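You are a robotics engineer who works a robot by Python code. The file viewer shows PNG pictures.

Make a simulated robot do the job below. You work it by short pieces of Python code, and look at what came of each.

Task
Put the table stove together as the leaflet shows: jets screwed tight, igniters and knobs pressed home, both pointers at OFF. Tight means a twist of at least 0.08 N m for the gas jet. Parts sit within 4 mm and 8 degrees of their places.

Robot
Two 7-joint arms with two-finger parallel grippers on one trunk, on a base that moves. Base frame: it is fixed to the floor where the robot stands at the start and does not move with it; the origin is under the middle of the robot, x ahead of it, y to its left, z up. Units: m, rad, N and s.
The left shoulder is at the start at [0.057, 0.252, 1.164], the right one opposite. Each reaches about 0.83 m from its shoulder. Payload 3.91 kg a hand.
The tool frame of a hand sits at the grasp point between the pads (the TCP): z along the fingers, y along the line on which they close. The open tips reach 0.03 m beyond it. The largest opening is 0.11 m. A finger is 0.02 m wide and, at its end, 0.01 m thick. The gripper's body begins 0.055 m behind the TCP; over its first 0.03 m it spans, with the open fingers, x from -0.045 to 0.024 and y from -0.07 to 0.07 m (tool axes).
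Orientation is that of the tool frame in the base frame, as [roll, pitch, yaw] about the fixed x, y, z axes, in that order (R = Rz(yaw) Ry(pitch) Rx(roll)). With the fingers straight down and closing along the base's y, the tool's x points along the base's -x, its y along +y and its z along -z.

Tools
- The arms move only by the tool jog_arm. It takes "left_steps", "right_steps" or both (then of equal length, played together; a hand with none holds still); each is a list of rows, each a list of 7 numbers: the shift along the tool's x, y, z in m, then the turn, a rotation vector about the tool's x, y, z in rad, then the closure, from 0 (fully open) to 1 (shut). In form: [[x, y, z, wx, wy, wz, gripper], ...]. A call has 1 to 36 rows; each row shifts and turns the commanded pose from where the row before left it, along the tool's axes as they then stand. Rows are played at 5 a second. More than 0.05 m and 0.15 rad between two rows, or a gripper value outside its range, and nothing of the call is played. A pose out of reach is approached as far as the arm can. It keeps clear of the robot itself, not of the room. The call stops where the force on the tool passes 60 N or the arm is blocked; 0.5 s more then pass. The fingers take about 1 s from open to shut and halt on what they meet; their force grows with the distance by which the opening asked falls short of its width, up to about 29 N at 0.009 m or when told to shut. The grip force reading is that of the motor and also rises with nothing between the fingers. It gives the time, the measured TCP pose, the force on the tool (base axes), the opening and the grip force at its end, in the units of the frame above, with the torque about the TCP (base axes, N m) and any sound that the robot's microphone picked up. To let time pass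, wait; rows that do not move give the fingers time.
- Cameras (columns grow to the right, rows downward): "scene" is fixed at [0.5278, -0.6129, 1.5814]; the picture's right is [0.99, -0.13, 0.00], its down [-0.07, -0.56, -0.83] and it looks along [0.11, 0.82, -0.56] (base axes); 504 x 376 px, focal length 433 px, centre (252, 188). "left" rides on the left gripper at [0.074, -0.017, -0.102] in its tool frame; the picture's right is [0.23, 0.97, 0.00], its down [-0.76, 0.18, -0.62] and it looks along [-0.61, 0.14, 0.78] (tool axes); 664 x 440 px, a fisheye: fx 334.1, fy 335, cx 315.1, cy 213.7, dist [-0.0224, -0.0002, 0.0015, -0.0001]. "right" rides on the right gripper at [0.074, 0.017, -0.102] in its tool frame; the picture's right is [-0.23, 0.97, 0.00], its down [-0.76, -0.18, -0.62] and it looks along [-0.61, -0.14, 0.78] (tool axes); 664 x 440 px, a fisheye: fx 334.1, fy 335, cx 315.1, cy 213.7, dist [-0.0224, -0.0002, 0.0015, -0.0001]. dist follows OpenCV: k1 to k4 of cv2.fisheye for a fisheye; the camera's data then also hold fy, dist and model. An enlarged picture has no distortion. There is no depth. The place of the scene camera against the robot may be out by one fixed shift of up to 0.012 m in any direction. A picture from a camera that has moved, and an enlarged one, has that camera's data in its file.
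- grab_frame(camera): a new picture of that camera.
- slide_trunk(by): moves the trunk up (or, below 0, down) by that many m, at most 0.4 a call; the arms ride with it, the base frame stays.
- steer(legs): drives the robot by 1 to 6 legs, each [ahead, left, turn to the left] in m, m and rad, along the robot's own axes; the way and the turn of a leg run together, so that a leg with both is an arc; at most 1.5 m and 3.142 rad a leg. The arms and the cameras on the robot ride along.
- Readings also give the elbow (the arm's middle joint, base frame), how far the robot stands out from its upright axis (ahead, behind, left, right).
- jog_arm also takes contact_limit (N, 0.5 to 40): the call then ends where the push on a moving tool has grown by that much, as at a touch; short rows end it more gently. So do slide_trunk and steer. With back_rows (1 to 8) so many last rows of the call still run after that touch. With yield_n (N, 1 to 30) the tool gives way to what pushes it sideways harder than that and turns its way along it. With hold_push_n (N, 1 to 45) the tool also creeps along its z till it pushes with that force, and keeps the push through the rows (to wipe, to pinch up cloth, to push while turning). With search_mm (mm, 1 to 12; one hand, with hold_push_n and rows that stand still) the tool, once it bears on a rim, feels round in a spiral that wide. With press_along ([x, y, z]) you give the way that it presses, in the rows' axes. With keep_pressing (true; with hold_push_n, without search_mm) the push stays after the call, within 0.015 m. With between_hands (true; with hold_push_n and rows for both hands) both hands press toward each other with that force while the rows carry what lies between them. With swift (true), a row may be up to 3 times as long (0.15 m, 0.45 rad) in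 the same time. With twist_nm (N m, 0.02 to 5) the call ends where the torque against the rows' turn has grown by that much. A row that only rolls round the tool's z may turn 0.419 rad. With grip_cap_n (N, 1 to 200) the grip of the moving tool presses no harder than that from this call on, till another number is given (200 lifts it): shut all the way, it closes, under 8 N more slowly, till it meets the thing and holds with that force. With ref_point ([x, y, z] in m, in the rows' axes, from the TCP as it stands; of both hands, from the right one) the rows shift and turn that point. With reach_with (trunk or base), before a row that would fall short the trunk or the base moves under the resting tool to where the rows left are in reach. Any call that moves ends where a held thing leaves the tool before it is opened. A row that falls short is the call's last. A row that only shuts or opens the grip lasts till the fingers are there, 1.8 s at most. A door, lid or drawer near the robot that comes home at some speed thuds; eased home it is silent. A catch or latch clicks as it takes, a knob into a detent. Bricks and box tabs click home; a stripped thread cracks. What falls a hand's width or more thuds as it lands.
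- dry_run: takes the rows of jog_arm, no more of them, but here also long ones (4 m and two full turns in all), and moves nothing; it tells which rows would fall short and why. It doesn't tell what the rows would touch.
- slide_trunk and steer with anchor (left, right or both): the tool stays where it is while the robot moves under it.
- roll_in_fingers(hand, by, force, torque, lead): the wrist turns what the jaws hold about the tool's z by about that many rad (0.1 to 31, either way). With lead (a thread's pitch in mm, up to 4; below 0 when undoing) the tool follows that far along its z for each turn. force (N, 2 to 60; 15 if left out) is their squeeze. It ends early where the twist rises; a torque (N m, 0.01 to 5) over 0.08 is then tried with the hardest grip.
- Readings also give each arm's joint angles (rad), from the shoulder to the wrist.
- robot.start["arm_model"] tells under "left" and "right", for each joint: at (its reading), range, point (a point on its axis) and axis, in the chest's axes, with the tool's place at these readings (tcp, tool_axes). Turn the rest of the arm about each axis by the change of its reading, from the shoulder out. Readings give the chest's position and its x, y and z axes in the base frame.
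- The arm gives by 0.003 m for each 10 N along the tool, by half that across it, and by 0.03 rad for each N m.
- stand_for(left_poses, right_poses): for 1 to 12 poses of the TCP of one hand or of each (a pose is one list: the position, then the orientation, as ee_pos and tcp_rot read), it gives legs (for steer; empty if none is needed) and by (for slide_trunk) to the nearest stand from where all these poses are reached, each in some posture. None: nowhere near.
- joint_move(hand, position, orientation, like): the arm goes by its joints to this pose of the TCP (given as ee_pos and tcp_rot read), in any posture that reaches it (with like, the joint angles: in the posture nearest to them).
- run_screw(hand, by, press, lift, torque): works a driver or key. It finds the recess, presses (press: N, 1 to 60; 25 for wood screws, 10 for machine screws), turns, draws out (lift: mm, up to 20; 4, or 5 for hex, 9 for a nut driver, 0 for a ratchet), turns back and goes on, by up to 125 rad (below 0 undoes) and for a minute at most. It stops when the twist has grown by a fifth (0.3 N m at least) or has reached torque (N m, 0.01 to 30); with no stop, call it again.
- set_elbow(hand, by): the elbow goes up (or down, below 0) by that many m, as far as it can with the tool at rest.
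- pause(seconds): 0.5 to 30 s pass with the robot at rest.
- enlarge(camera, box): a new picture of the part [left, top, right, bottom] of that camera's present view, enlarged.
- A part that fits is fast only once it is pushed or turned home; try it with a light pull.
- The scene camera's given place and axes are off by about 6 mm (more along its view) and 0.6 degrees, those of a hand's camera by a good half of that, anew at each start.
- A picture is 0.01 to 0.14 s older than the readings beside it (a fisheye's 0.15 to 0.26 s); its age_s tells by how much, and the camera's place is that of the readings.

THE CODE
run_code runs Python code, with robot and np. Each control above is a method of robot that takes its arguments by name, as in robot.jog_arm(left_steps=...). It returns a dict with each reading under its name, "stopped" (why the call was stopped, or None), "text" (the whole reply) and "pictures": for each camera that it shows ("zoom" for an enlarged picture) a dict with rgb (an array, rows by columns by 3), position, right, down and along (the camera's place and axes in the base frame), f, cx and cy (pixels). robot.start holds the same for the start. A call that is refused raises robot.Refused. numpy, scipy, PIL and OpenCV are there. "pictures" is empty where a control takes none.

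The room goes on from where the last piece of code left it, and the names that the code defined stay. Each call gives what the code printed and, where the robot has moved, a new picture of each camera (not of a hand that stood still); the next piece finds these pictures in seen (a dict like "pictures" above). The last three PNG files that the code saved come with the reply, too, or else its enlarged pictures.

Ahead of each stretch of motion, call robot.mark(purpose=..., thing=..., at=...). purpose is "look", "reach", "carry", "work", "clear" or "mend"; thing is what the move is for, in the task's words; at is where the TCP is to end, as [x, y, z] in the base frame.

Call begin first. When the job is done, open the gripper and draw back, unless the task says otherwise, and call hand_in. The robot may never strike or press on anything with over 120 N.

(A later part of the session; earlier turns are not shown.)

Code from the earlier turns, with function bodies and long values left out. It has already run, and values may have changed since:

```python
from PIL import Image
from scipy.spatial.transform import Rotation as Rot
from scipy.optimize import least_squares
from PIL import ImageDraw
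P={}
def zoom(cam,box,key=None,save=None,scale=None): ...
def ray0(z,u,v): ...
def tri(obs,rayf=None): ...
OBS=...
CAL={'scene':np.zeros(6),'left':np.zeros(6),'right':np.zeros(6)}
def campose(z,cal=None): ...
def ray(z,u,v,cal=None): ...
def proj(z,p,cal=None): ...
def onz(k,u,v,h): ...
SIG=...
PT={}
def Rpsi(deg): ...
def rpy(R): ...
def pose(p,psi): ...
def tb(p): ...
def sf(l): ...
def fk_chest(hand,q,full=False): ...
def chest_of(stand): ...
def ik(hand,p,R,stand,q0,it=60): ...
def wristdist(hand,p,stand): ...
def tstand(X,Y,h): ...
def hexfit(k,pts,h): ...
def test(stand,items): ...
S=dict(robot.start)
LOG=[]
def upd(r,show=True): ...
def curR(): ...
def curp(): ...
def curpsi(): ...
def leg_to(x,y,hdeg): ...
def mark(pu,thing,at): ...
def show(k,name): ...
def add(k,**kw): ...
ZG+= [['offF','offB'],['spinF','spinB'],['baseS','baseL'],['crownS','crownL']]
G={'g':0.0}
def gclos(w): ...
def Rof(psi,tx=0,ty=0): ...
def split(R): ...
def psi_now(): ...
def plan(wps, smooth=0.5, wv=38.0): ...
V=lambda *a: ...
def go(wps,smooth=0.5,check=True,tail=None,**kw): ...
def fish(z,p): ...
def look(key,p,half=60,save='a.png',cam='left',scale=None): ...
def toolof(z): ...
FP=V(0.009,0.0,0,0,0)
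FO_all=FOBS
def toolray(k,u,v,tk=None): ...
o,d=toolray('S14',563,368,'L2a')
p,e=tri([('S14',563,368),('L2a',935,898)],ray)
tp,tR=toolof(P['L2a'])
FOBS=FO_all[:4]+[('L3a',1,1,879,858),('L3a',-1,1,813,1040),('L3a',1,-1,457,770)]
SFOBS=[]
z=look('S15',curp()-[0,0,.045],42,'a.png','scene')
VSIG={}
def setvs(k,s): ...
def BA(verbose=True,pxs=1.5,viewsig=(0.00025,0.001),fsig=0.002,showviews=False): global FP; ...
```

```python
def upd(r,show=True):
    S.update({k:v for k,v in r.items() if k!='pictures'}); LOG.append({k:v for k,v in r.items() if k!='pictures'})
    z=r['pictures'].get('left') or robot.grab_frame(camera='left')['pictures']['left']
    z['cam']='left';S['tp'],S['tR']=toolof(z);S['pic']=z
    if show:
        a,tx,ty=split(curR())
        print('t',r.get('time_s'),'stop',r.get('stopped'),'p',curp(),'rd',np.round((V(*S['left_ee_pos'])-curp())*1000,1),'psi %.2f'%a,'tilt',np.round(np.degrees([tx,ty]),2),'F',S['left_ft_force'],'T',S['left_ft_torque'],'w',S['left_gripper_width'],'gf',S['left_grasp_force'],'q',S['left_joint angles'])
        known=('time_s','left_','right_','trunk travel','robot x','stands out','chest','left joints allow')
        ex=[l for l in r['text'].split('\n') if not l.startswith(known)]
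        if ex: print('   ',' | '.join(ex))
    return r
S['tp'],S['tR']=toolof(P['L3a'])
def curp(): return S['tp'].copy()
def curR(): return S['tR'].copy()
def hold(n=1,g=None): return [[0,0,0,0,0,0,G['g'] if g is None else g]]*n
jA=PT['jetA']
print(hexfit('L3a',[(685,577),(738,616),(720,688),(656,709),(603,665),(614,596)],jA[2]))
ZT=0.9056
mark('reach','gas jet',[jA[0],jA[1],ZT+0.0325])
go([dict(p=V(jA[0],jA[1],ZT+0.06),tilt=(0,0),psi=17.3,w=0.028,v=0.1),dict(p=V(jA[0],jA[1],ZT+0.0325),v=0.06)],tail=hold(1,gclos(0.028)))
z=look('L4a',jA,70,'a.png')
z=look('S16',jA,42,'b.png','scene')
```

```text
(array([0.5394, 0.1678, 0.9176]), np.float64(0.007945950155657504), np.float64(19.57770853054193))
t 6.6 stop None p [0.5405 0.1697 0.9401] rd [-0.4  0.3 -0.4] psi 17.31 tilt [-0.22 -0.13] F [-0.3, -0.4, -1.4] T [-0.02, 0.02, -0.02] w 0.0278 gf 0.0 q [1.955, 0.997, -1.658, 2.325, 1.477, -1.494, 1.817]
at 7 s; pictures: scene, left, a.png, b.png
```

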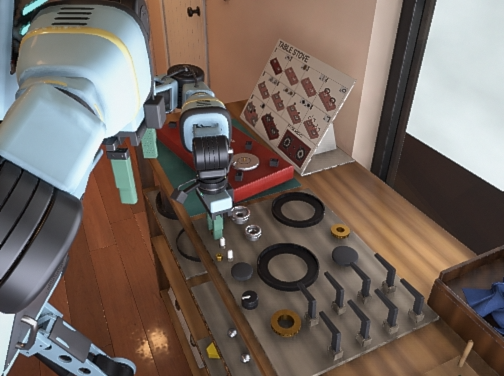

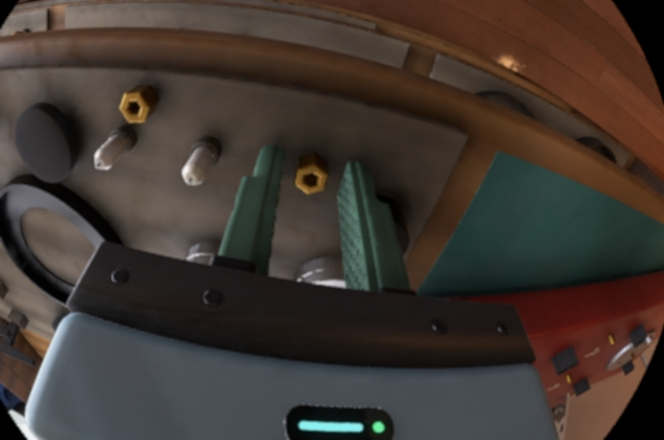

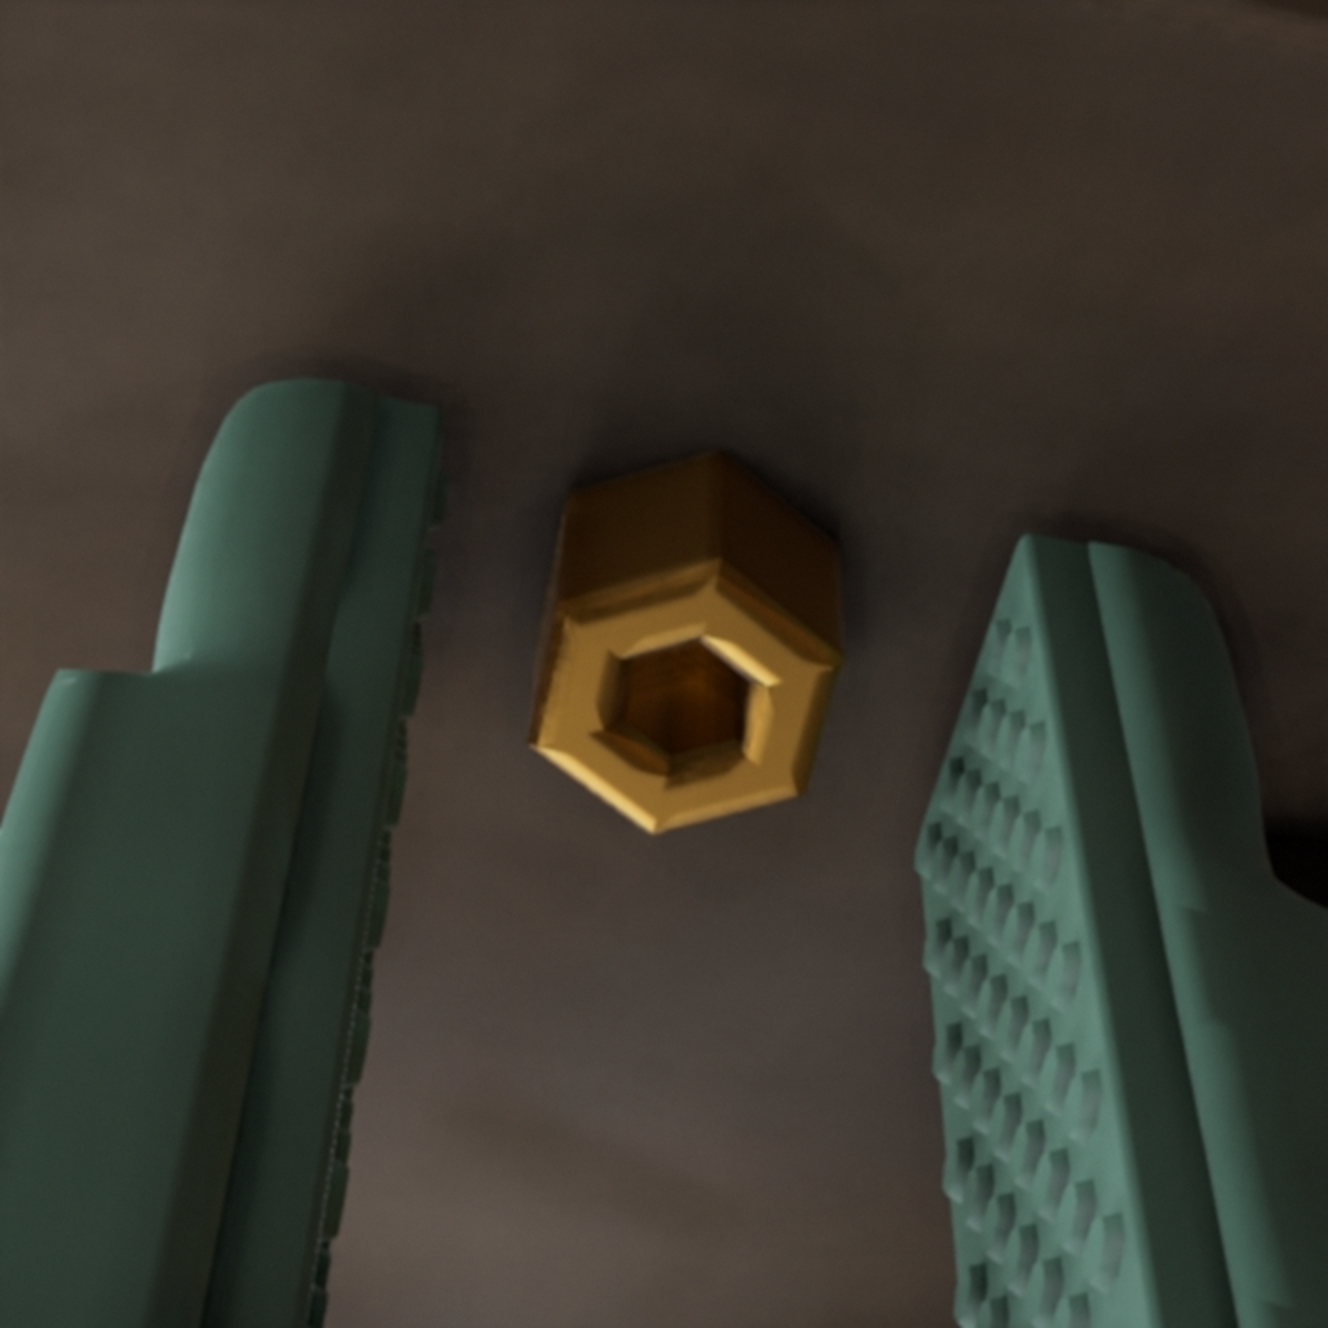

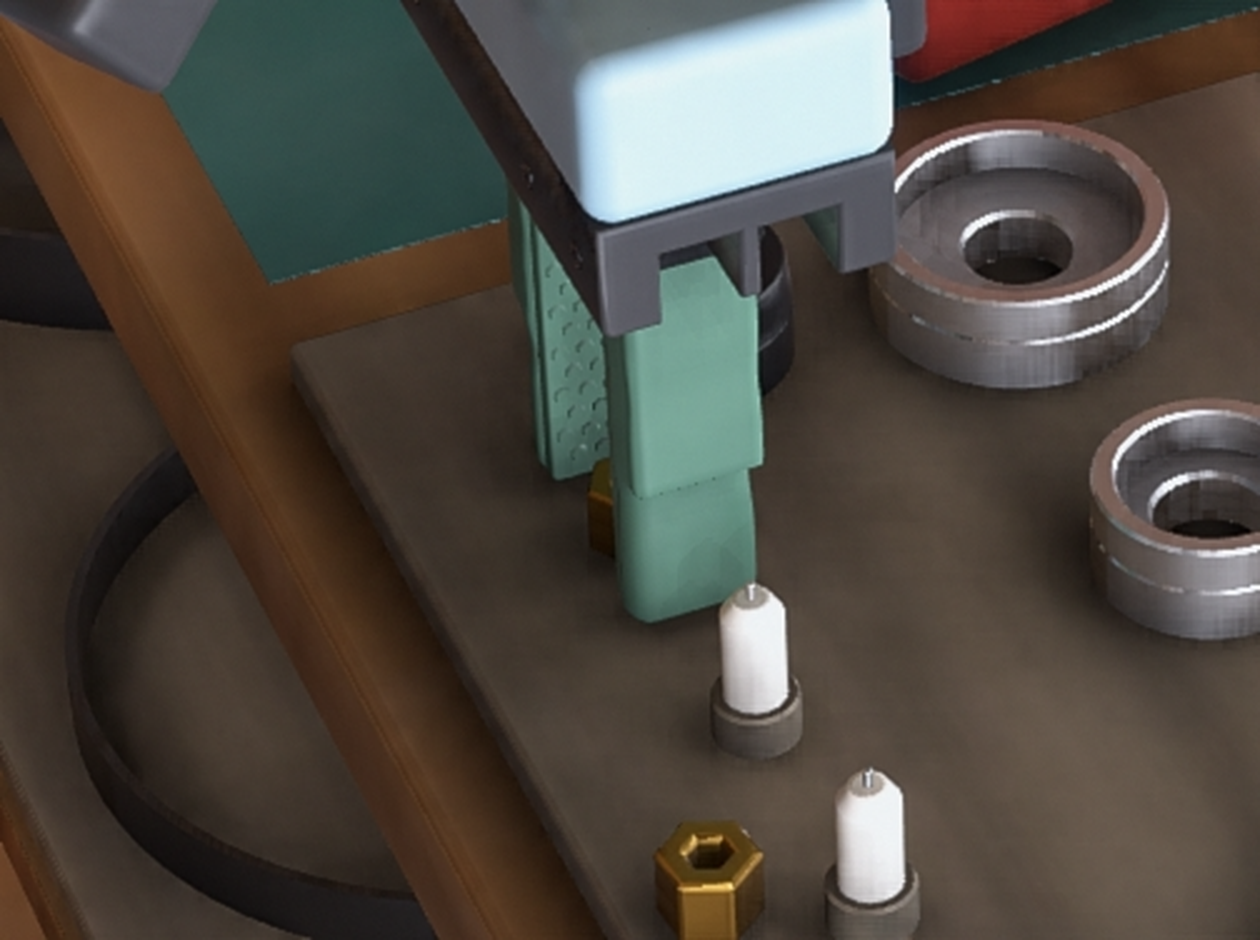

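```python
z=look('L4b',PT['ignB'],70,'b.png')
add('L4a',jetA=(686,700))
FOBS+=[('L4a',1,1,1028,533),('L4a',-1,1,915,862),('L4a',1,-1,440,406)]
SFOBS=[('S15','L3a',1,1,533,372),('S16','L4a',1,1,554,479)]
add('S16',jetB=(709,850),ignA=(751,586),ignB=(868,770))
BA(['jetA','jetB','ignA','studS','studL','trayBL'],showviews=True)
jA=PT['jetA'];print(curR().T@(jA-curp()))
```

```text
scene [-4.46  5.67  3.49 -4.59  0.73 -5.93] sd [1.9 1.4 2.6 1.2 1.8 1.5]
left [ 0.22 -3.85 -2.59  4.55  1.08 -2.09] sd [0.5 0.5 0.7 1.8 1.5 1.5]
right [ 1.25  0.54 -0.64  3.72  1.22 -1.49] sd [1.4 1.6 1.5 2.8 2.4 2.3]
FP [ 9.97  0.9  -0.11 -0.1  -0.01] fscale [ 0.0004 -0.0014  0.0003] cost 115.3 408
finger res [[-0.28, -0.21], [-0.24, 0.1], [-0.13, -0.16], [-0.07, 0.76], [0.04, 0.04], [0.17, -0.17], [0.03, -0.09], [-0.01, 0.04], [0.24, -0.56], [0.15, 0.19], [-0.2, -0.45], [0.25, -0.53]]
L0a [-0.06 -0.03 -0.12  0.65  0.56  0.39]
L4a [ 0.07 -0.15 -0.01 -0.3  -0.13 -0.2 ]
L3a [ 0.07  0.13  0.02  0.46 -0.27 -0.05]
L2a [-0.02  0.3   0.42  0.28 -0.9  -0.01]
L1a [-1.26 -1.18  1.87  2.32  2.47 -2.09]
R0a [ 0.04  0.01 -0.01  0.06 -0.01  0.1 ]
R1a [-2.86  0.53  1.45 -0.02  1.36 -0.22]
jetA [0.5388 0.1678 0.9195] [0.5 0.5 0.7] [('S1', [-0.0, 0.2]), ('L0a', [-0.1, -0.5]), ('L1c', [0.6, -0.5]), ('R1a', [0.0, -0.8]), ('L2a', [-0.0, 0.1]), ('L3a', [-0.0, 0.2]), ('L4a', [-0.1, -0.0])]
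jetB [0.5447 0.0823 0.9195] [0.5 0.5 0.7] [('S2', [-0.1, 0.1]), ('L0a', [0.1, -0.3]), ('R0a', [0.1, -0.3]), ('L1c', [-0.3, -0.1]), ('R1a', [0.1, -0.1]), ('L2b', [-0.3, 0.4]), ('L2c', [0.2, 0.1]), ('S16', [-0.3, 0.1])]
ignA [0.5545 0.1205 0.9365] [0.5 0.5 0.7] [('S1', [0.2, -0.1]), ('L0a', [-0.5, 0.3]), ('R0a', [-0.4, 0.5]), ('R1a', [-0.3, 0.6]), ('L2a', [0.1, -0.2]), ('L2b', [0.2, -0.1]), ('L3a', [0.1, -0.1]), ('S16', [0.1, -0.2])]
studS [0.6371 0.4113 0.9633] [0.7 0.8 0.8] [('S3', [-0.1, 0.4]), ('L0c', [-1.1, 0.4]), ('L1a', [0.5, 0.2])]
studL [0.5168 0.6304 0.9633] [0.9 1.2 0.8] [('S4', [-0.2, 0.2]), ('L0c', [0.5, 1.1]), ('L1d', [-0.3, -0.1]), ('L2d', [0.3, 0.9])]
trayBL [0.8035 0.3267 0.9078] [0.8 0.9 1. ] [('S8', [0.2, -0.1]), ('L1b', [-0.1, -1.0]), ('R1a', [0.1, 0.2])]
[ 0.0022 -0.0013  0.0206]
at 7 s; pictures: b.png
```

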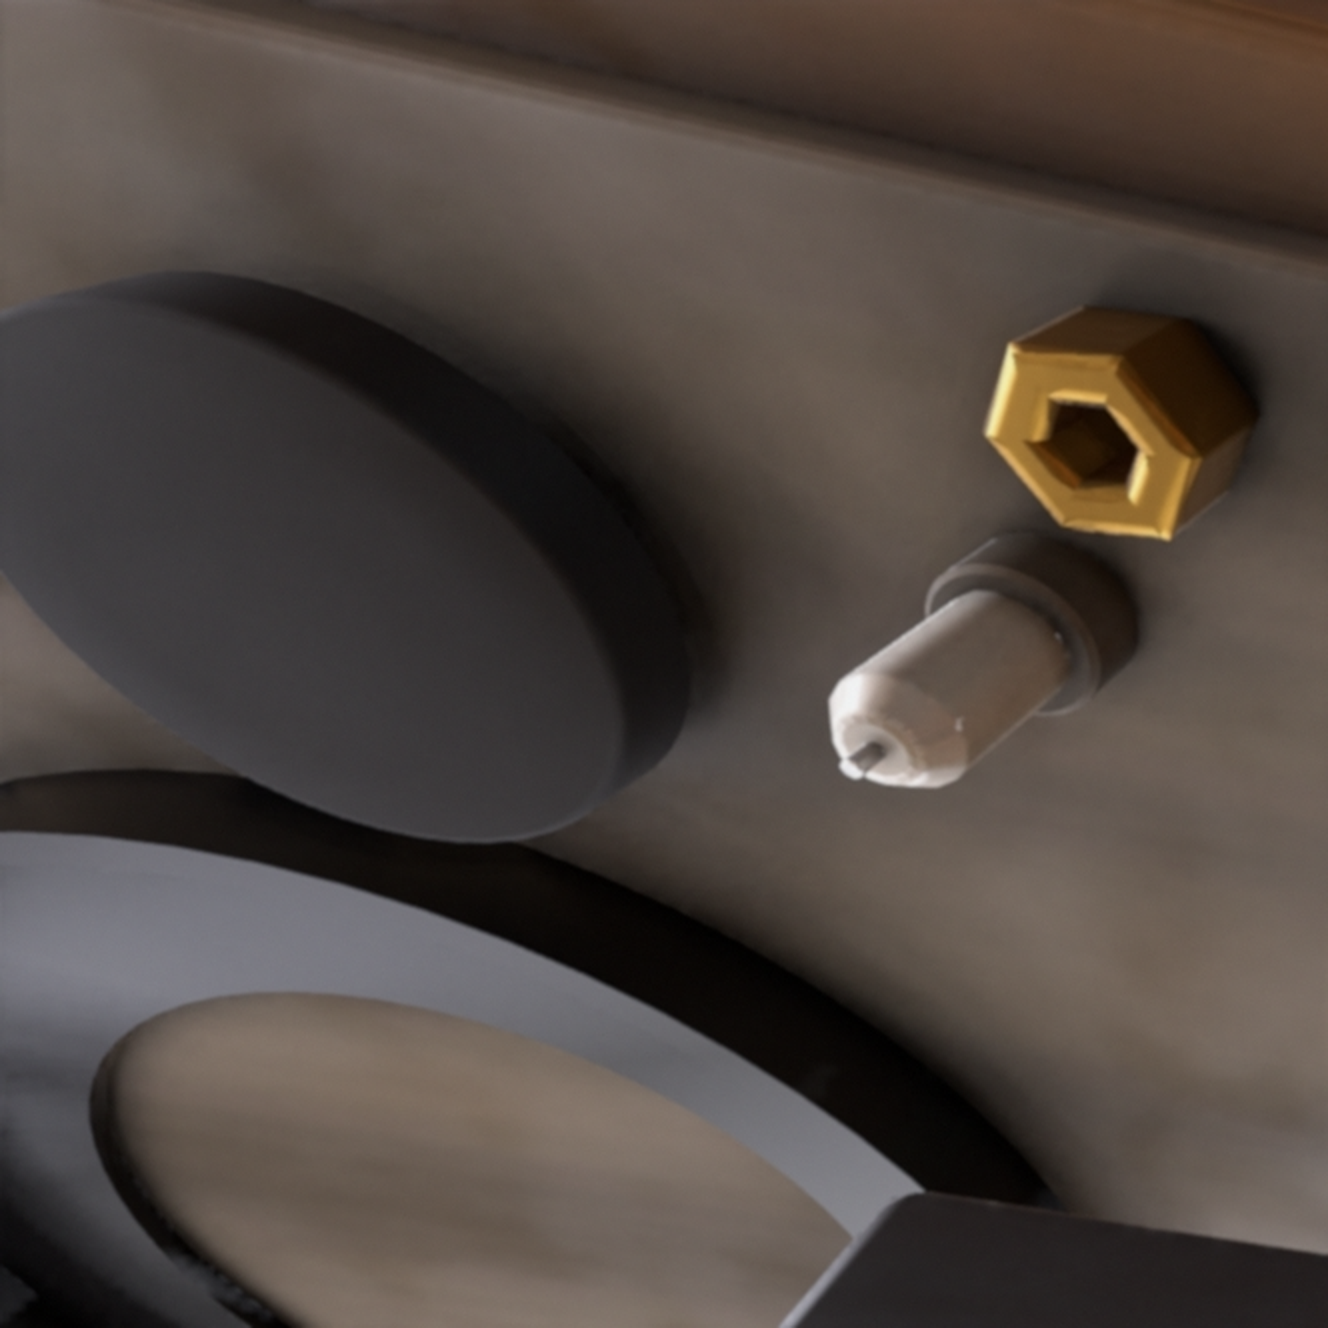

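```python
add('L4b',jetB=(1092,441),ignB=(848,768))
BA(['jetA','jetB'])
jA=PT['jetA']
go([dict(p=V(jA[0],jA[1],0.9402),psi=19.3,tilt=(0,0),w=0.02,t=0.2)],smooth=0.2,tail=hold(1,1.0)+hold(1,1.0))
z=look('L5a',jA,70,'a.png')
```

```text
scene [-4.42  5.55  3.67 -4.66  0.72 -6.01] sd [1.9 1.4 2.6 1.2 1.8 1.5]
left [ 0.19 -3.92 -2.7   4.21  1.22 -2.01] sd [0.5 0.5 0.7 1.7 1.5 1.5]
right [ 1.31  0.44 -0.57  3.59  1.36 -1.47] sd [1.4 1.6 1.5 2.8 2.4 2.3]
FP [ 9.97  0.91 -0.1  -0.11 -0.01] fscale [ 0.0003 -0.001   0.0003] cost 124.9 412
jetA [0.5389 0.1678 0.9193] [0.5 0.5 0.7] [('S1', [0.0, 0.3]), ('L0a', [-0.1, -0.5]), ('L1c', [0.6, -0.5]), ('R1a', [-0.1, -0.7]), ('L2a', [-0.1, -0.0]), ('L3a', [-0.1, 0.2]), ('L4a', [0.0, 0.1])]
jetB [0.5447 0.0826 0.9192] [0.5 0.5 0.7] [('S2', [-0.1, 0.1]), ('L0a', [0.4, -0.4]), ('R0a', [0.1, -0.5]), ('L1c', [-0.1, -0.2]), ('R1a', [0.2, -0.3]), ('L2b', [-0.0, 0.4]), ('L2c', [0.5, 0.1]), ('S16', [-0.3, 0.1]), ('L4b', [-0.5, 0.1])]
t 8.0 stop None p [0.5406 0.1663 0.9396] rd [0.2 0.6 0.9] psi 19.17 tilt [-0.2   0.41] F [0.2, -0.4, -0.2] T [0.01, -0.01, -0.01] w 0.0154 gf 28.9 q [1.953, 0.984, -1.653, 2.318, 1.487, -1.499, 1.852]
at 8 s; pictures: scene, left, a.png
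```

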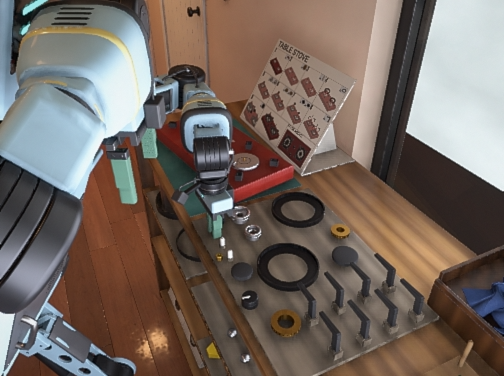

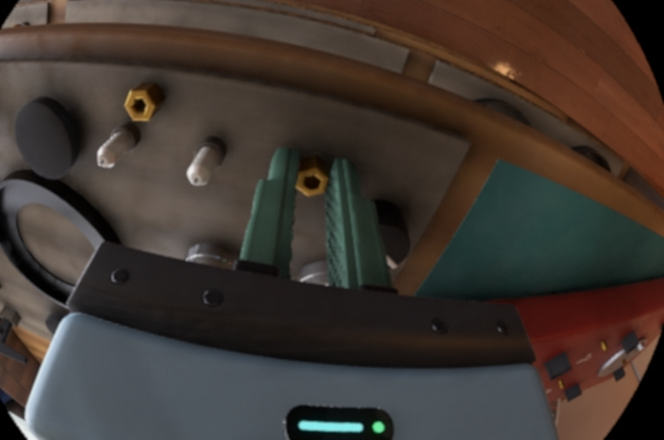

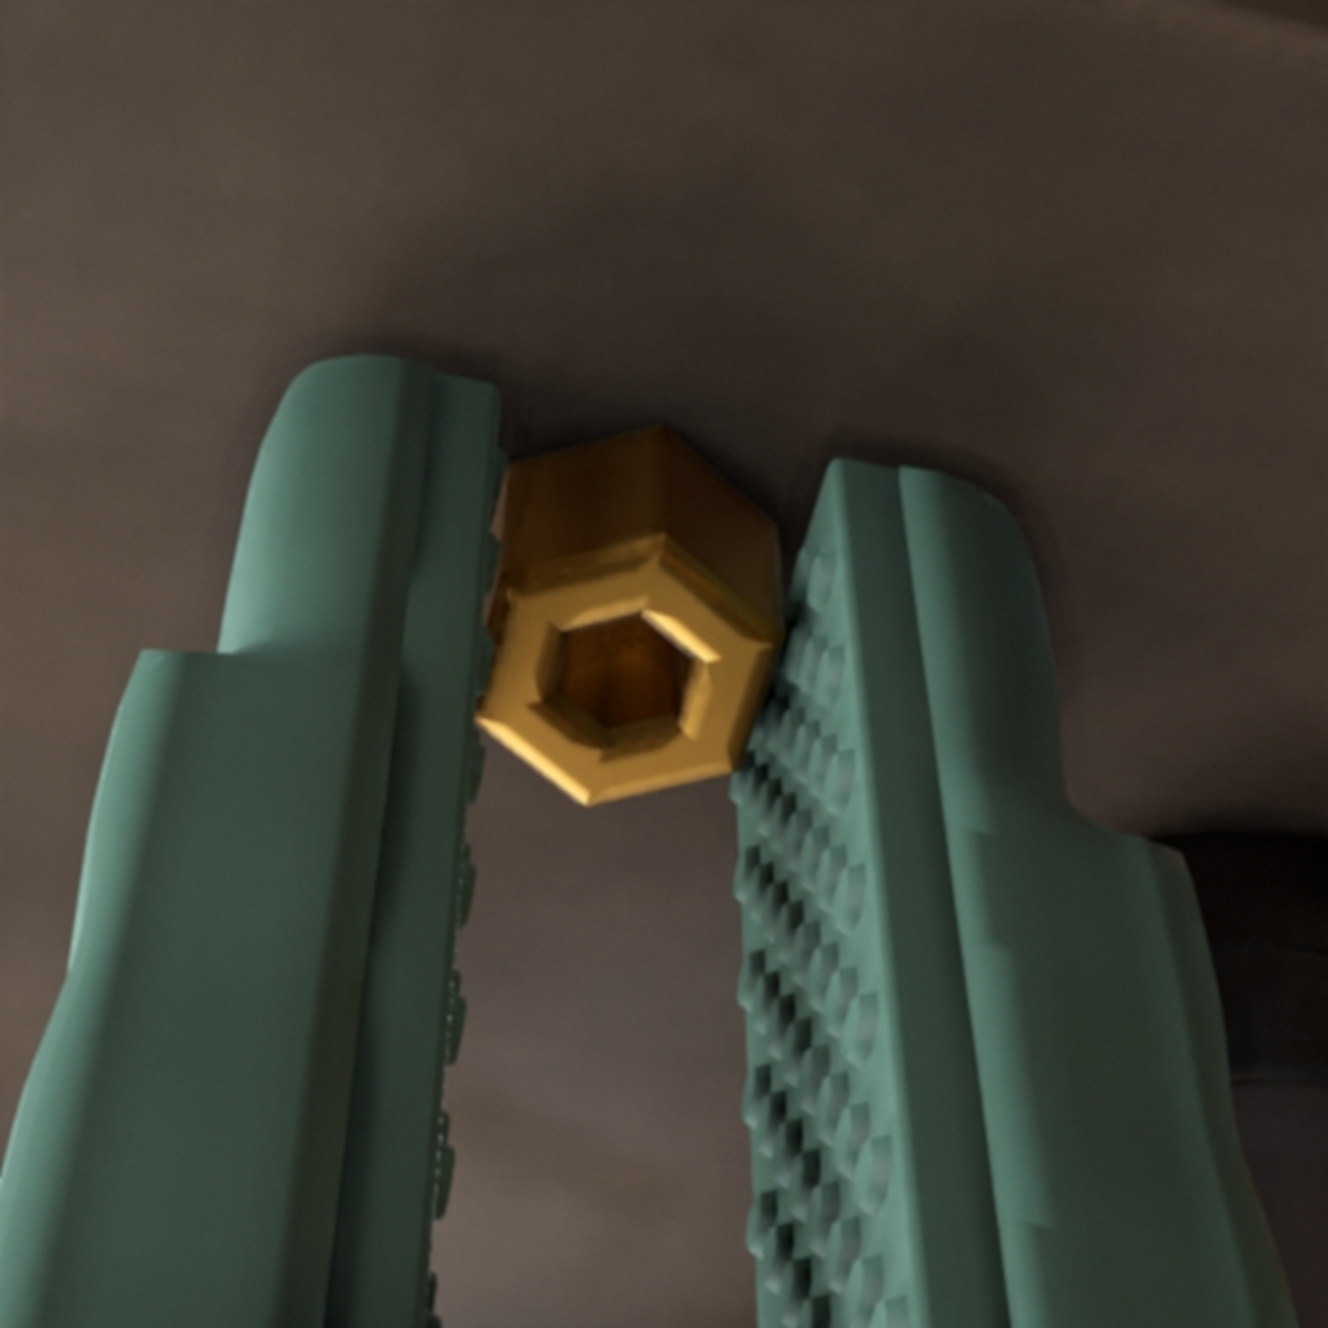

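```python
for L in LOG:
    p,R=fk_chest('left',L['left_joint angles']);C=np.array(L['chest axes']).T;p=C@p+L['chest position'];R=C@R
    a,tx,ty=split(R);a2,tx2,ty2=split(Rot.from_euler('xyz',L['left_tcp_rot']).as_matrix())
    print(L['time_s'],p,round(a,2),np.round(np.degrees([tx,ty]),2),'| rd',L['left_ee_pos'],round(a2,2),np.round(np.degrees([tx2,ty2]),2),L['chest position'],L['chest axes'][0],L['robot x, y, heading'])
def crop(k,pts,half=60,mag=3,name='a.png',marks=True,cols=4,gain=1.0):
    z=P[k];im=Image.fromarray(np.clip(z['rgb']*gain,0,255).astype(np.uint8));s=z['disp'];tiles=[]
    for n,(u,v) in pts:
        t=im.transform((2*half*mag,2*half*mag),Image.AFFINE,(1/(mag*s),0,(u-half)/s,0,1/(mag*s),(v-half)/s),Image.BICUBIC)
        d=ImageDraw.Draw(t);c=half*mag
        if marks: d.line([c-8,c,c+8,c],fill=(0,255,255));d.line([c,c-8,c,c+8],fill=(0,255,255))
        d.text((4,4),'%s %d,%d'%(n,u,v),fill=(255,255,0));tiles.append(t)
    W=2*half*mag;o=Image.new('RGB',(W*min(cols,len(tiles)),W*((len(tiles)+cols-1)//cols)))
    for i,t in enumerate(tiles): o.paste(t,(W*(i%cols),W*(i//cols)))
    o.save(name)
z=look('L5b',PT['ignB'],90,None)
crop('L5b',[(n,proj(z,PT[n])) for n in ['jetB','ignB','ignA']],half=100,mag=2)
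def intool(k,u,v,h):
    o,d=toolray(k,u,v);return o+d*(h-o[2])/d[2]
print(intool('L5a',627,672,0.0203))
```

```text
1.7 [0.6538 0.2485 1.173 ] -10.32 [0.06 0.24] | rd [0.6547, 0.2487, 1.1728] -10.29 [0.06 0.16] [0.1804, 0.0056, 1.1726] [0.8978, -0.1637, -0.4088] [0.1441, 0.0157, -0.182]
4.2 [0.5447 0.1686 1.0006] 17.52 [ 0.05 -0.14] | rd [0.5436, 0.1673, 0.9983] 17.51 [ 0.04 -0.23] [0.1806, 0.0085, 1.174] [0.8988, -0.164, -0.4065] [0.1444, 0.0157, -0.182]
4.7 [0.5446 0.169  1.0006] 17.4 [ 0.17 -0.14] | rd [0.5436, 0.1672, 0.9984] 17.51 [ 0.04 -0.23] [0.1805, 0.0085, 1.174] [0.8988, -0.164, -0.4065] [0.1444, 0.0157, -0.182]
6.6 [0.5409 0.1703 0.9414] 17.44 [-0.3  -0.05] | rd [0.5401, 0.17, 0.9397] 17.45 [-0.29 -0.15] [0.1805, 0.0085, 1.174] [0.8988, -0.164, -0.4065] [0.1444, 0.0157, -0.182]
8.0 [0.5405 0.167  0.942 ] 19.15 [-0.2   0.42] | rd [0.5408, 0.1669, 0.9405] 19.23 [-0.16  0.55] [0.1805, 0.0085, 1.174] [0.8988, -0.164, -0.4065] [0.1444, 0.0157, -0.182]
[ 0.0014 -0.0003  0.0203]
at 8 s; pictures: a.png
```

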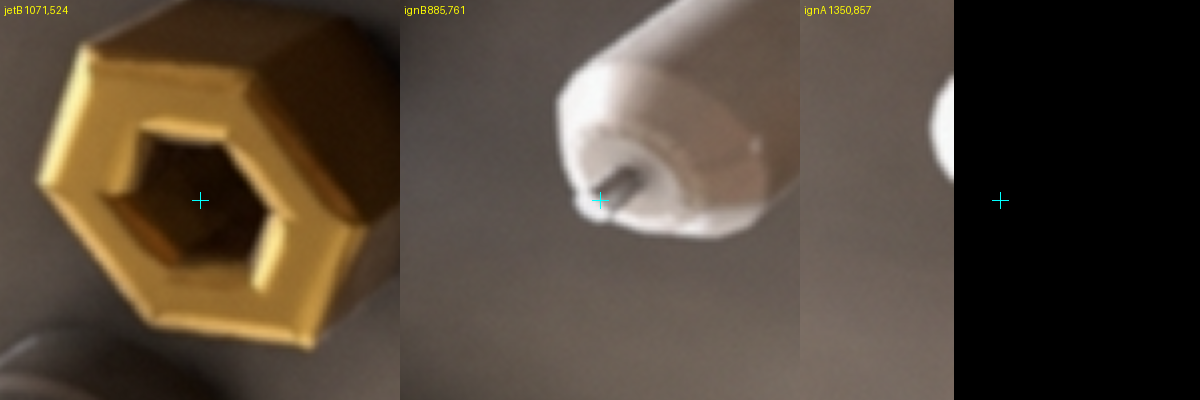

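```python
sL=PT['studL']
mark('carry','gas jet',[sL[0],sL[1],0.99])
p0=curp()
go([dict(p=V(p0[0],p0[1],1.0),v=0.15),dict(p=V(p0[0],p0[1]+0.06,1.045),tilt=(0,0)),dict(p=V(sL[0],sL[1]-0.03,1.045),psi=45),dict(p=V(sL[0],sL[1],1.024),v=0.1)],tail=hold(2))
z=look('L6a',sL*0.5+0.5*(curp()-[0,0,.03]),75,'a.png')
z=look('L6b',sL,200,'b.png')
```

```text
t 12.1 stop None p [0.5144 0.6297 1.0244] rd [-0.7 -0.8  1.6] psi 45.13 tilt [0.08 0.01] F [0.1, 0.8, -0.6] T [-0.03, -0.04, -0.02] w 0.0154 gf 28.7 q [2.068, 1.932, -1.459, 1.705, 1.567, -1.754, 0.74]
at 12 s; pictures: scene, left, a.png, b.png
```

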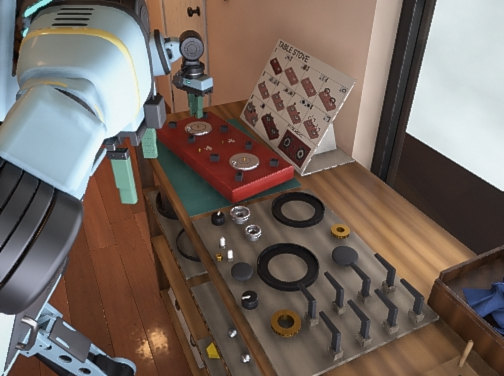

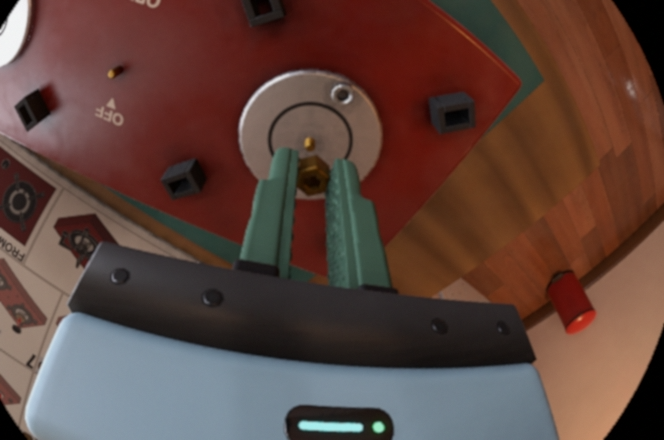

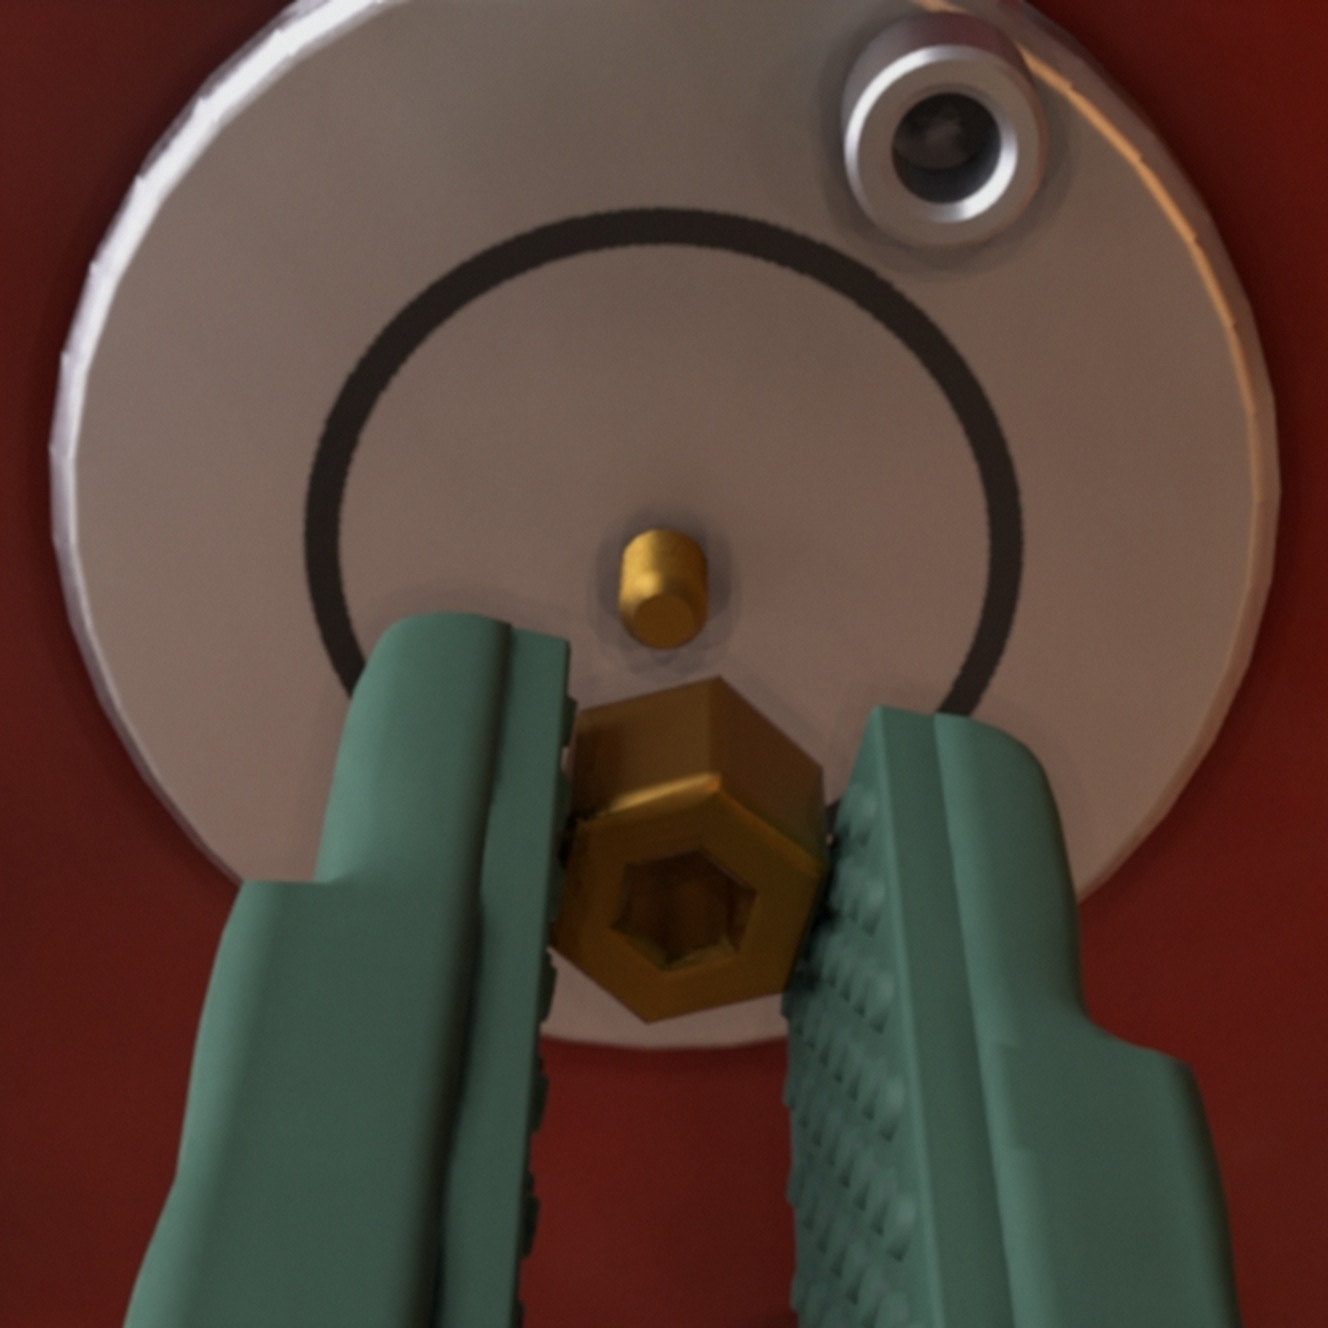

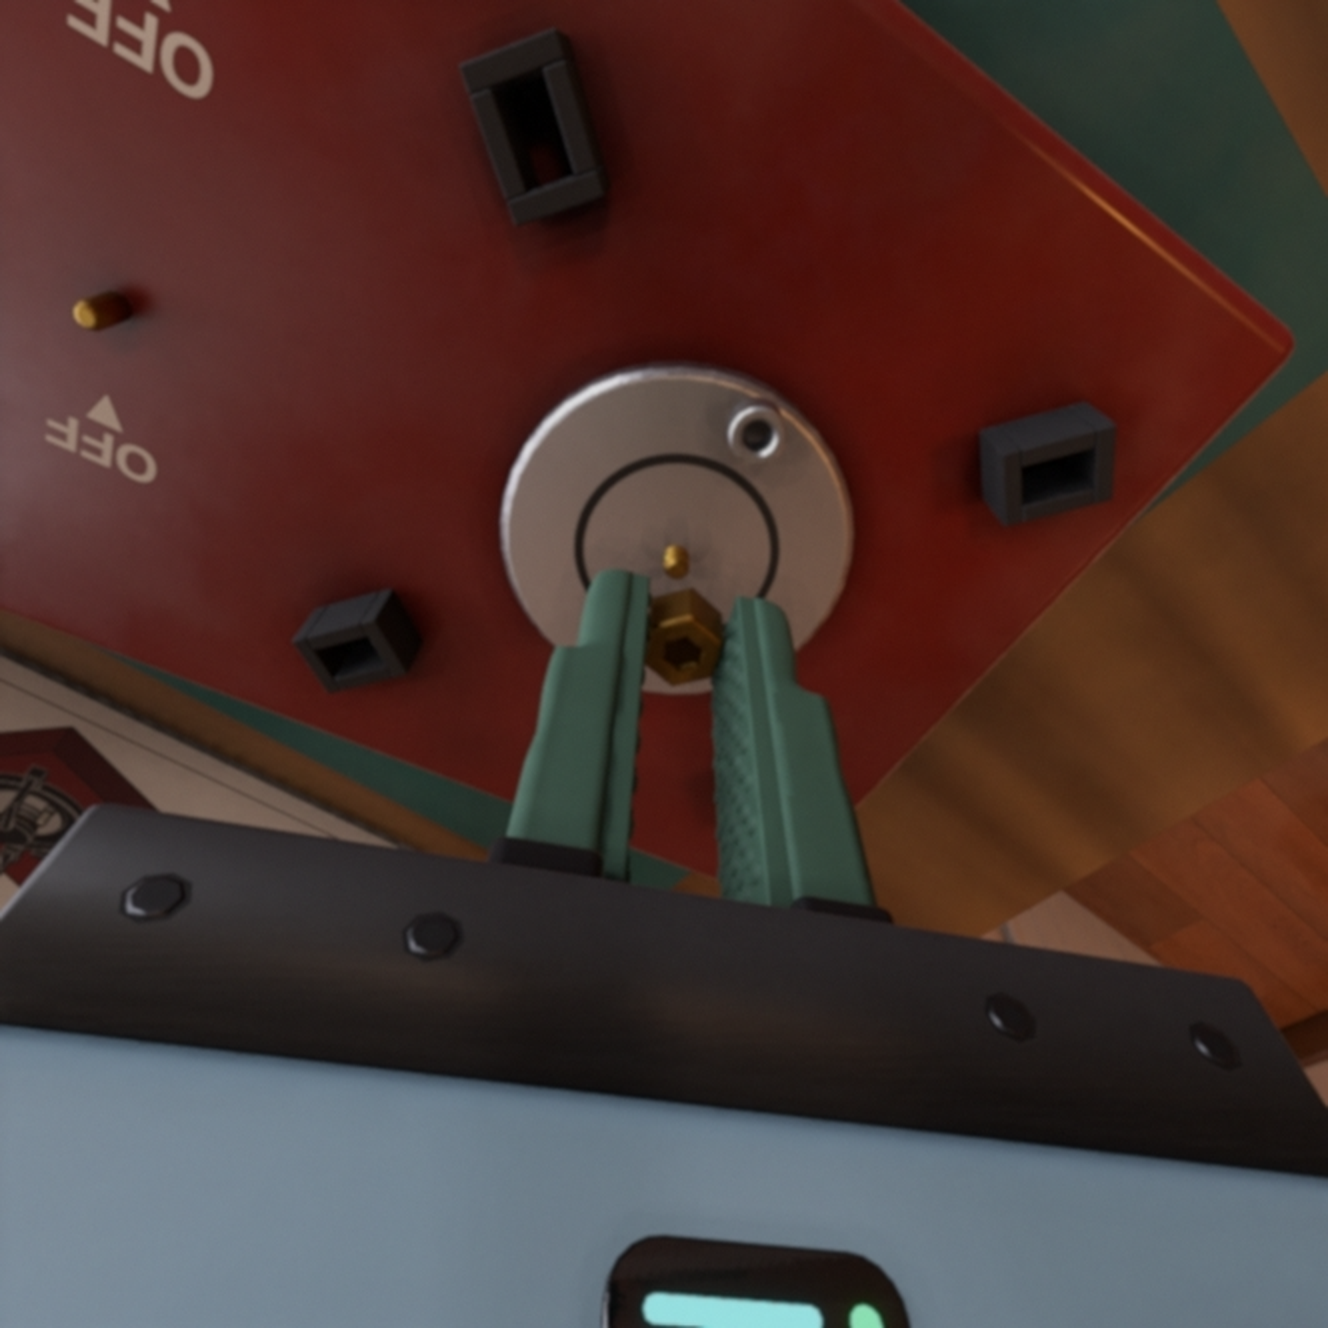

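```python
add('L6a',studL=(664,620),sockL=(945,146))
add('L6b',spinB=(85,314),offB=(106,394),hL_fr=(532,131),hL_br=(343,657),hL_fl=(1060,480))
add('L0c',hL_fl=(1071,530))
ZG[7].append('hL_fl')
# stud tops seen from afar are chamfered: clicks there are poor, keep only steep views
BA(['studS','studL','sockL','spinB','offB','hL_fr','hL_br','hL_fl','jetA'],showviews=True)
print(intool('L6a',686,906,0.0203),intool('L6a',718,677,0.0323),intool('L6a',717,777,0.0213))
```

```text
scene [-5.54  5.76  3.72 -4.41  1.9  -5.7 ] sd [1.4 1.3 2.5 1.1 1.2 1.2]
left [ 0.3  -3.95 -2.62  3.87  0.62 -1.21] sd [0.4 0.5 0.7 1.6 1.2 1. ]
right [ 1.38  0.23 -0.67  3.51  1.17 -0.6 ] sd [1.4 1.6 1.5 2.7 2.3 2. ]
FP [ 9.99  0.9  -0.14 -0.06 -0.02] fscale [ 0.     -0.0011  0.0003] cost 128.8 435
finger res [[-0.26, -0.26], [-0.22, 0.08], [-0.14, -0.1], [-0.06, 0.85], [0.03, 0.03], [0.17, -0.15], [0.02, -0.06], [-0.02, 0.03], [0.24, -0.54], [0.14, 0.21], [-0.26, -0.36], [0.16, -0.44]]
L0a [-0.06 -0.01 -0.11  0.78  0.4   0.48]
L6a [-0.05  0.   -0.08 -0.07  0.28 -0.12]
L4a [-0.   -0.29  0.06 -0.35  0.   -0.51]
L3a [ 0.1   0.14  0.02  0.44 -0.33 -0.01]
L2a [ 0.02  0.37  0.37  0.17 -1.07  0.09]
L1a [-1.2  -1.33  2.    2.69  2.69 -2.19]
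R0a [ 0.04  0.01 -0.01  0.08  0.    0.1 ]
R1a [-3.    0.5   1.34 -0.06  1.16 -0.47]
jetA [0.5389 0.1679 0.9193] [0.5 0.4 0.7] [('S1', [0.0, 0.4]), ('L0a', [-0.1, -0.5]), ('L1c', [0.6, -0.5]), ('R1a', [-0.2, -0.8]), ('L2a', [-0.1, 0.0]), ('L3a', [-0.1, 0.2]), ('L4a', [0.0, 0.1])]
studS [0.6375 0.4117 0.963 ] [0.5 0.7 0.8] [('S3', [-0.0, 0.6]), ('L0c', [-0.8, 0.3]), ('L1a', [0.7, 0.1])]
studL [0.5174 0.6318 0.9629] [0.5 0.6 0.7] [('S4', [-0.1, 0.1]), ('L0c', [1.2, 1.1]), ('L1d', [-0.1, 0.1]), ('L2d', [0.2, 0.8]), ('L6a', [-0.0, -0.0])]
sockL [0.4869 0.6143 0.9632] [0.5 0.5 0.7] [('S4', [0.1, 0.1]), ('L0c', [0.5, 0.1]), ('L1d', [0.1, -0.4]), ('L2d', [-0.7, 0.2]), ('L6a', [-0.0, -0.0])]
hL_fr [0.4945 0.5512 0.9654] [0.5 0.5 0.7] [('S4', [-0.5, -0.4]), ('L0c', [-0.2, -0.0]), ('L1d', [-0.7, 0.2]), ('L6b', [0.1, 0.0])]
hL_br [0.5982 0.6076 0.9654] [0.6 0.6 0.7] [('S4', [0.3, 0.2]), ('L0c', [-0.7, 0.2]), ('L1d', [0.4, -0.3]), ('L6b', [0.3, -0.1])]
offB [0.6038 0.5373 0.9488] [0.5 0.6 0.7] [('L1a', [0.1, -0.3]), ('S4', [0.4, -0.2]), ('L6b', [0.0, -0.1])]
spinB [0.5865 0.5276 0.9589] [0.5 0.5 0.7] [('L1a', [0.1, -0.2]), ('S4', [0.3, 0.3]), ('L2d', [0.8, 0.4]), ('L6b', [-0.1, 0.1])]
hL_fl [0.437  0.6553 0.9654] [0.6 0.7 0.7] [('L6b', [0.0, 0.1]), ('L0c', [-0.3, -0.4])]
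[ 0.0009 -0.0001  0.0203] [ 0.0083 -0.0001  0.0323] [ 0.0084 -0.0002  0.0213]
at 12 s; pictures: none, as the robot has not moved
```

```python
sL=PT['studL'];off=V(0.0006,-0.0001,0.0323)
def aim(tgt,off,psi): return tgt-Rpsi(psi)@off
def err(tgt,off):
    e=(curp()+curR()@off-tgt)*1000;print('part-target mm',np.round(e,2));return e
t=aim(sL,off,45)
go([dict(p=t+[0,0,0.012],psi=45,tilt=(0,0),v=0.06),dict(p=t+[0,0,0.003],v=0.03)],smooth=0.4,tail=hold(1))
err(sL,off)
```

```text
t 13.4 stop None p [0.5162 0.6324 0.9982] rd [0.6 0.1 1.9] psi 45.07 tilt [ 0.02 -0.12] F [0.0, 0.6, 0.3] T [0.01, 0.02, -0.02] w 0.0154 gf 28.7 q [2.086, 1.932, -1.548, 1.696, 1.552, -1.682, 0.73]
part-target mm [-1.49  0.18  3.02]
at 13 s; pictures: scene, left
```

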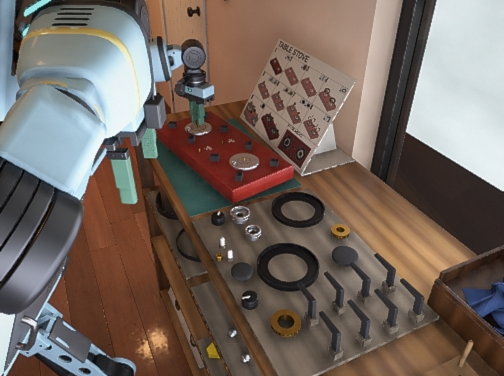

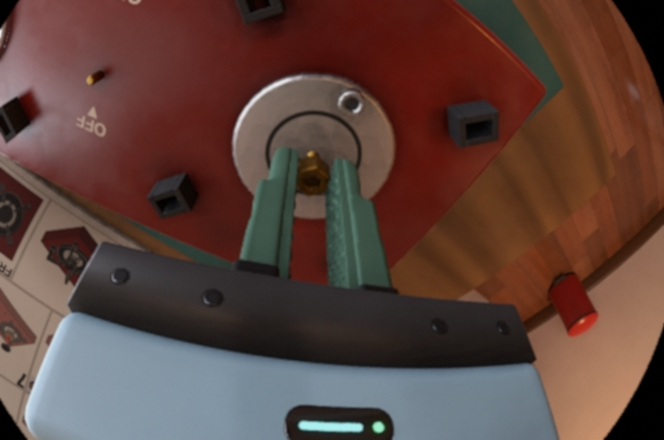

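```python
def step(d,n=1,g=None):
    dt=curR().T@np.array(d,float)/n
    return [[float(dt[0]),float(dt[1]),float(dt[2]),0,0,0,G['g'] if g is None else g]]*n
def jog(rows,**kw):
    r=robot.jog_arm(left_steps=rows,**kw);G['g']=rows[-1][6];return upd(r)
e=err(sL,off)/1000
jog(step([-e[0],-e[1],-0.002],2)+hold(1))
e=err(sL,off)/1000
```

```text
part-target mm [-1.49  0.18  3.02]
t 14.3 stop None p [0.5186 0.6328 0.9961] rd [-1.4 -2.   1.6] psi 45.16 tilt [-0.04 -0.05] F [-0.3, -1.0, 0.4] T [-0.03, 0.04, 0.0] w 0.0154 gf 29.2 q [2.082, 1.929, -1.555, 1.693, 1.552, -1.674, 0.731]
part-target mm [0.84 0.51 0.91]
at 14 s; pictures: scene
```

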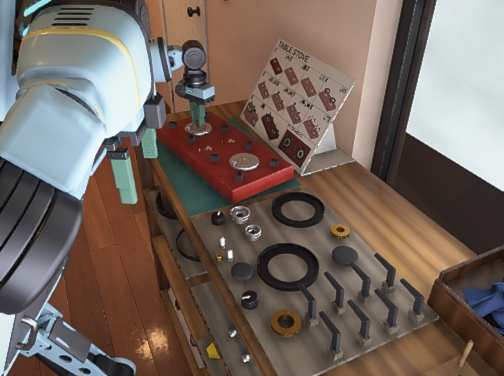

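```python
z=look('L7a',sL*0.6+0.4*PT['sockL'],75,None)
def overlay(k,name='a.png',circles=(),pts=(),polys=(),gain=1.0):
    z=P[k];s=z['disp'];im=Image.fromarray(np.clip(z['rgb']*gain,0,255).astype(np.uint8)).resize((int(z['rgb'].shape[1]*s),int(z['rgb'].shape[0]*s)),Image.BICUBIC);d=ImageDraw.Draw(im)
    for c,r in circles:
        a=np.linspace(0,2*np.pi,48,endpoint=False)
        for u,v in proj(z,c+r*np.c_[np.cos(a),np.sin(a),0*a]): d.ellipse([u-1,v-1,u+1,v+1],fill=(0,255,255))
    for p in pts:
        u,v=proj(z,p);d.line([u-6,v,u+6,v],fill=(0,255,0));d.line([u,v-6,u,v+6],fill=(0,255,0))
    for q in polys:
        uv=proj(z,np.array(q));d.line([tuple(x) for x in uv]+[tuple(uv[0])],fill=(255,255,0))
    im.save(name)
overlay('L7a',circles=[(PT['sockL'],0.0065),(PT['sockL'],0.0043),(sL-[0,0,0.009],0.025),(sL-[0,0,0.009],0.003)],pts=[PT['sockL']])
```

```text
at 14 s; pictures: a.png
```

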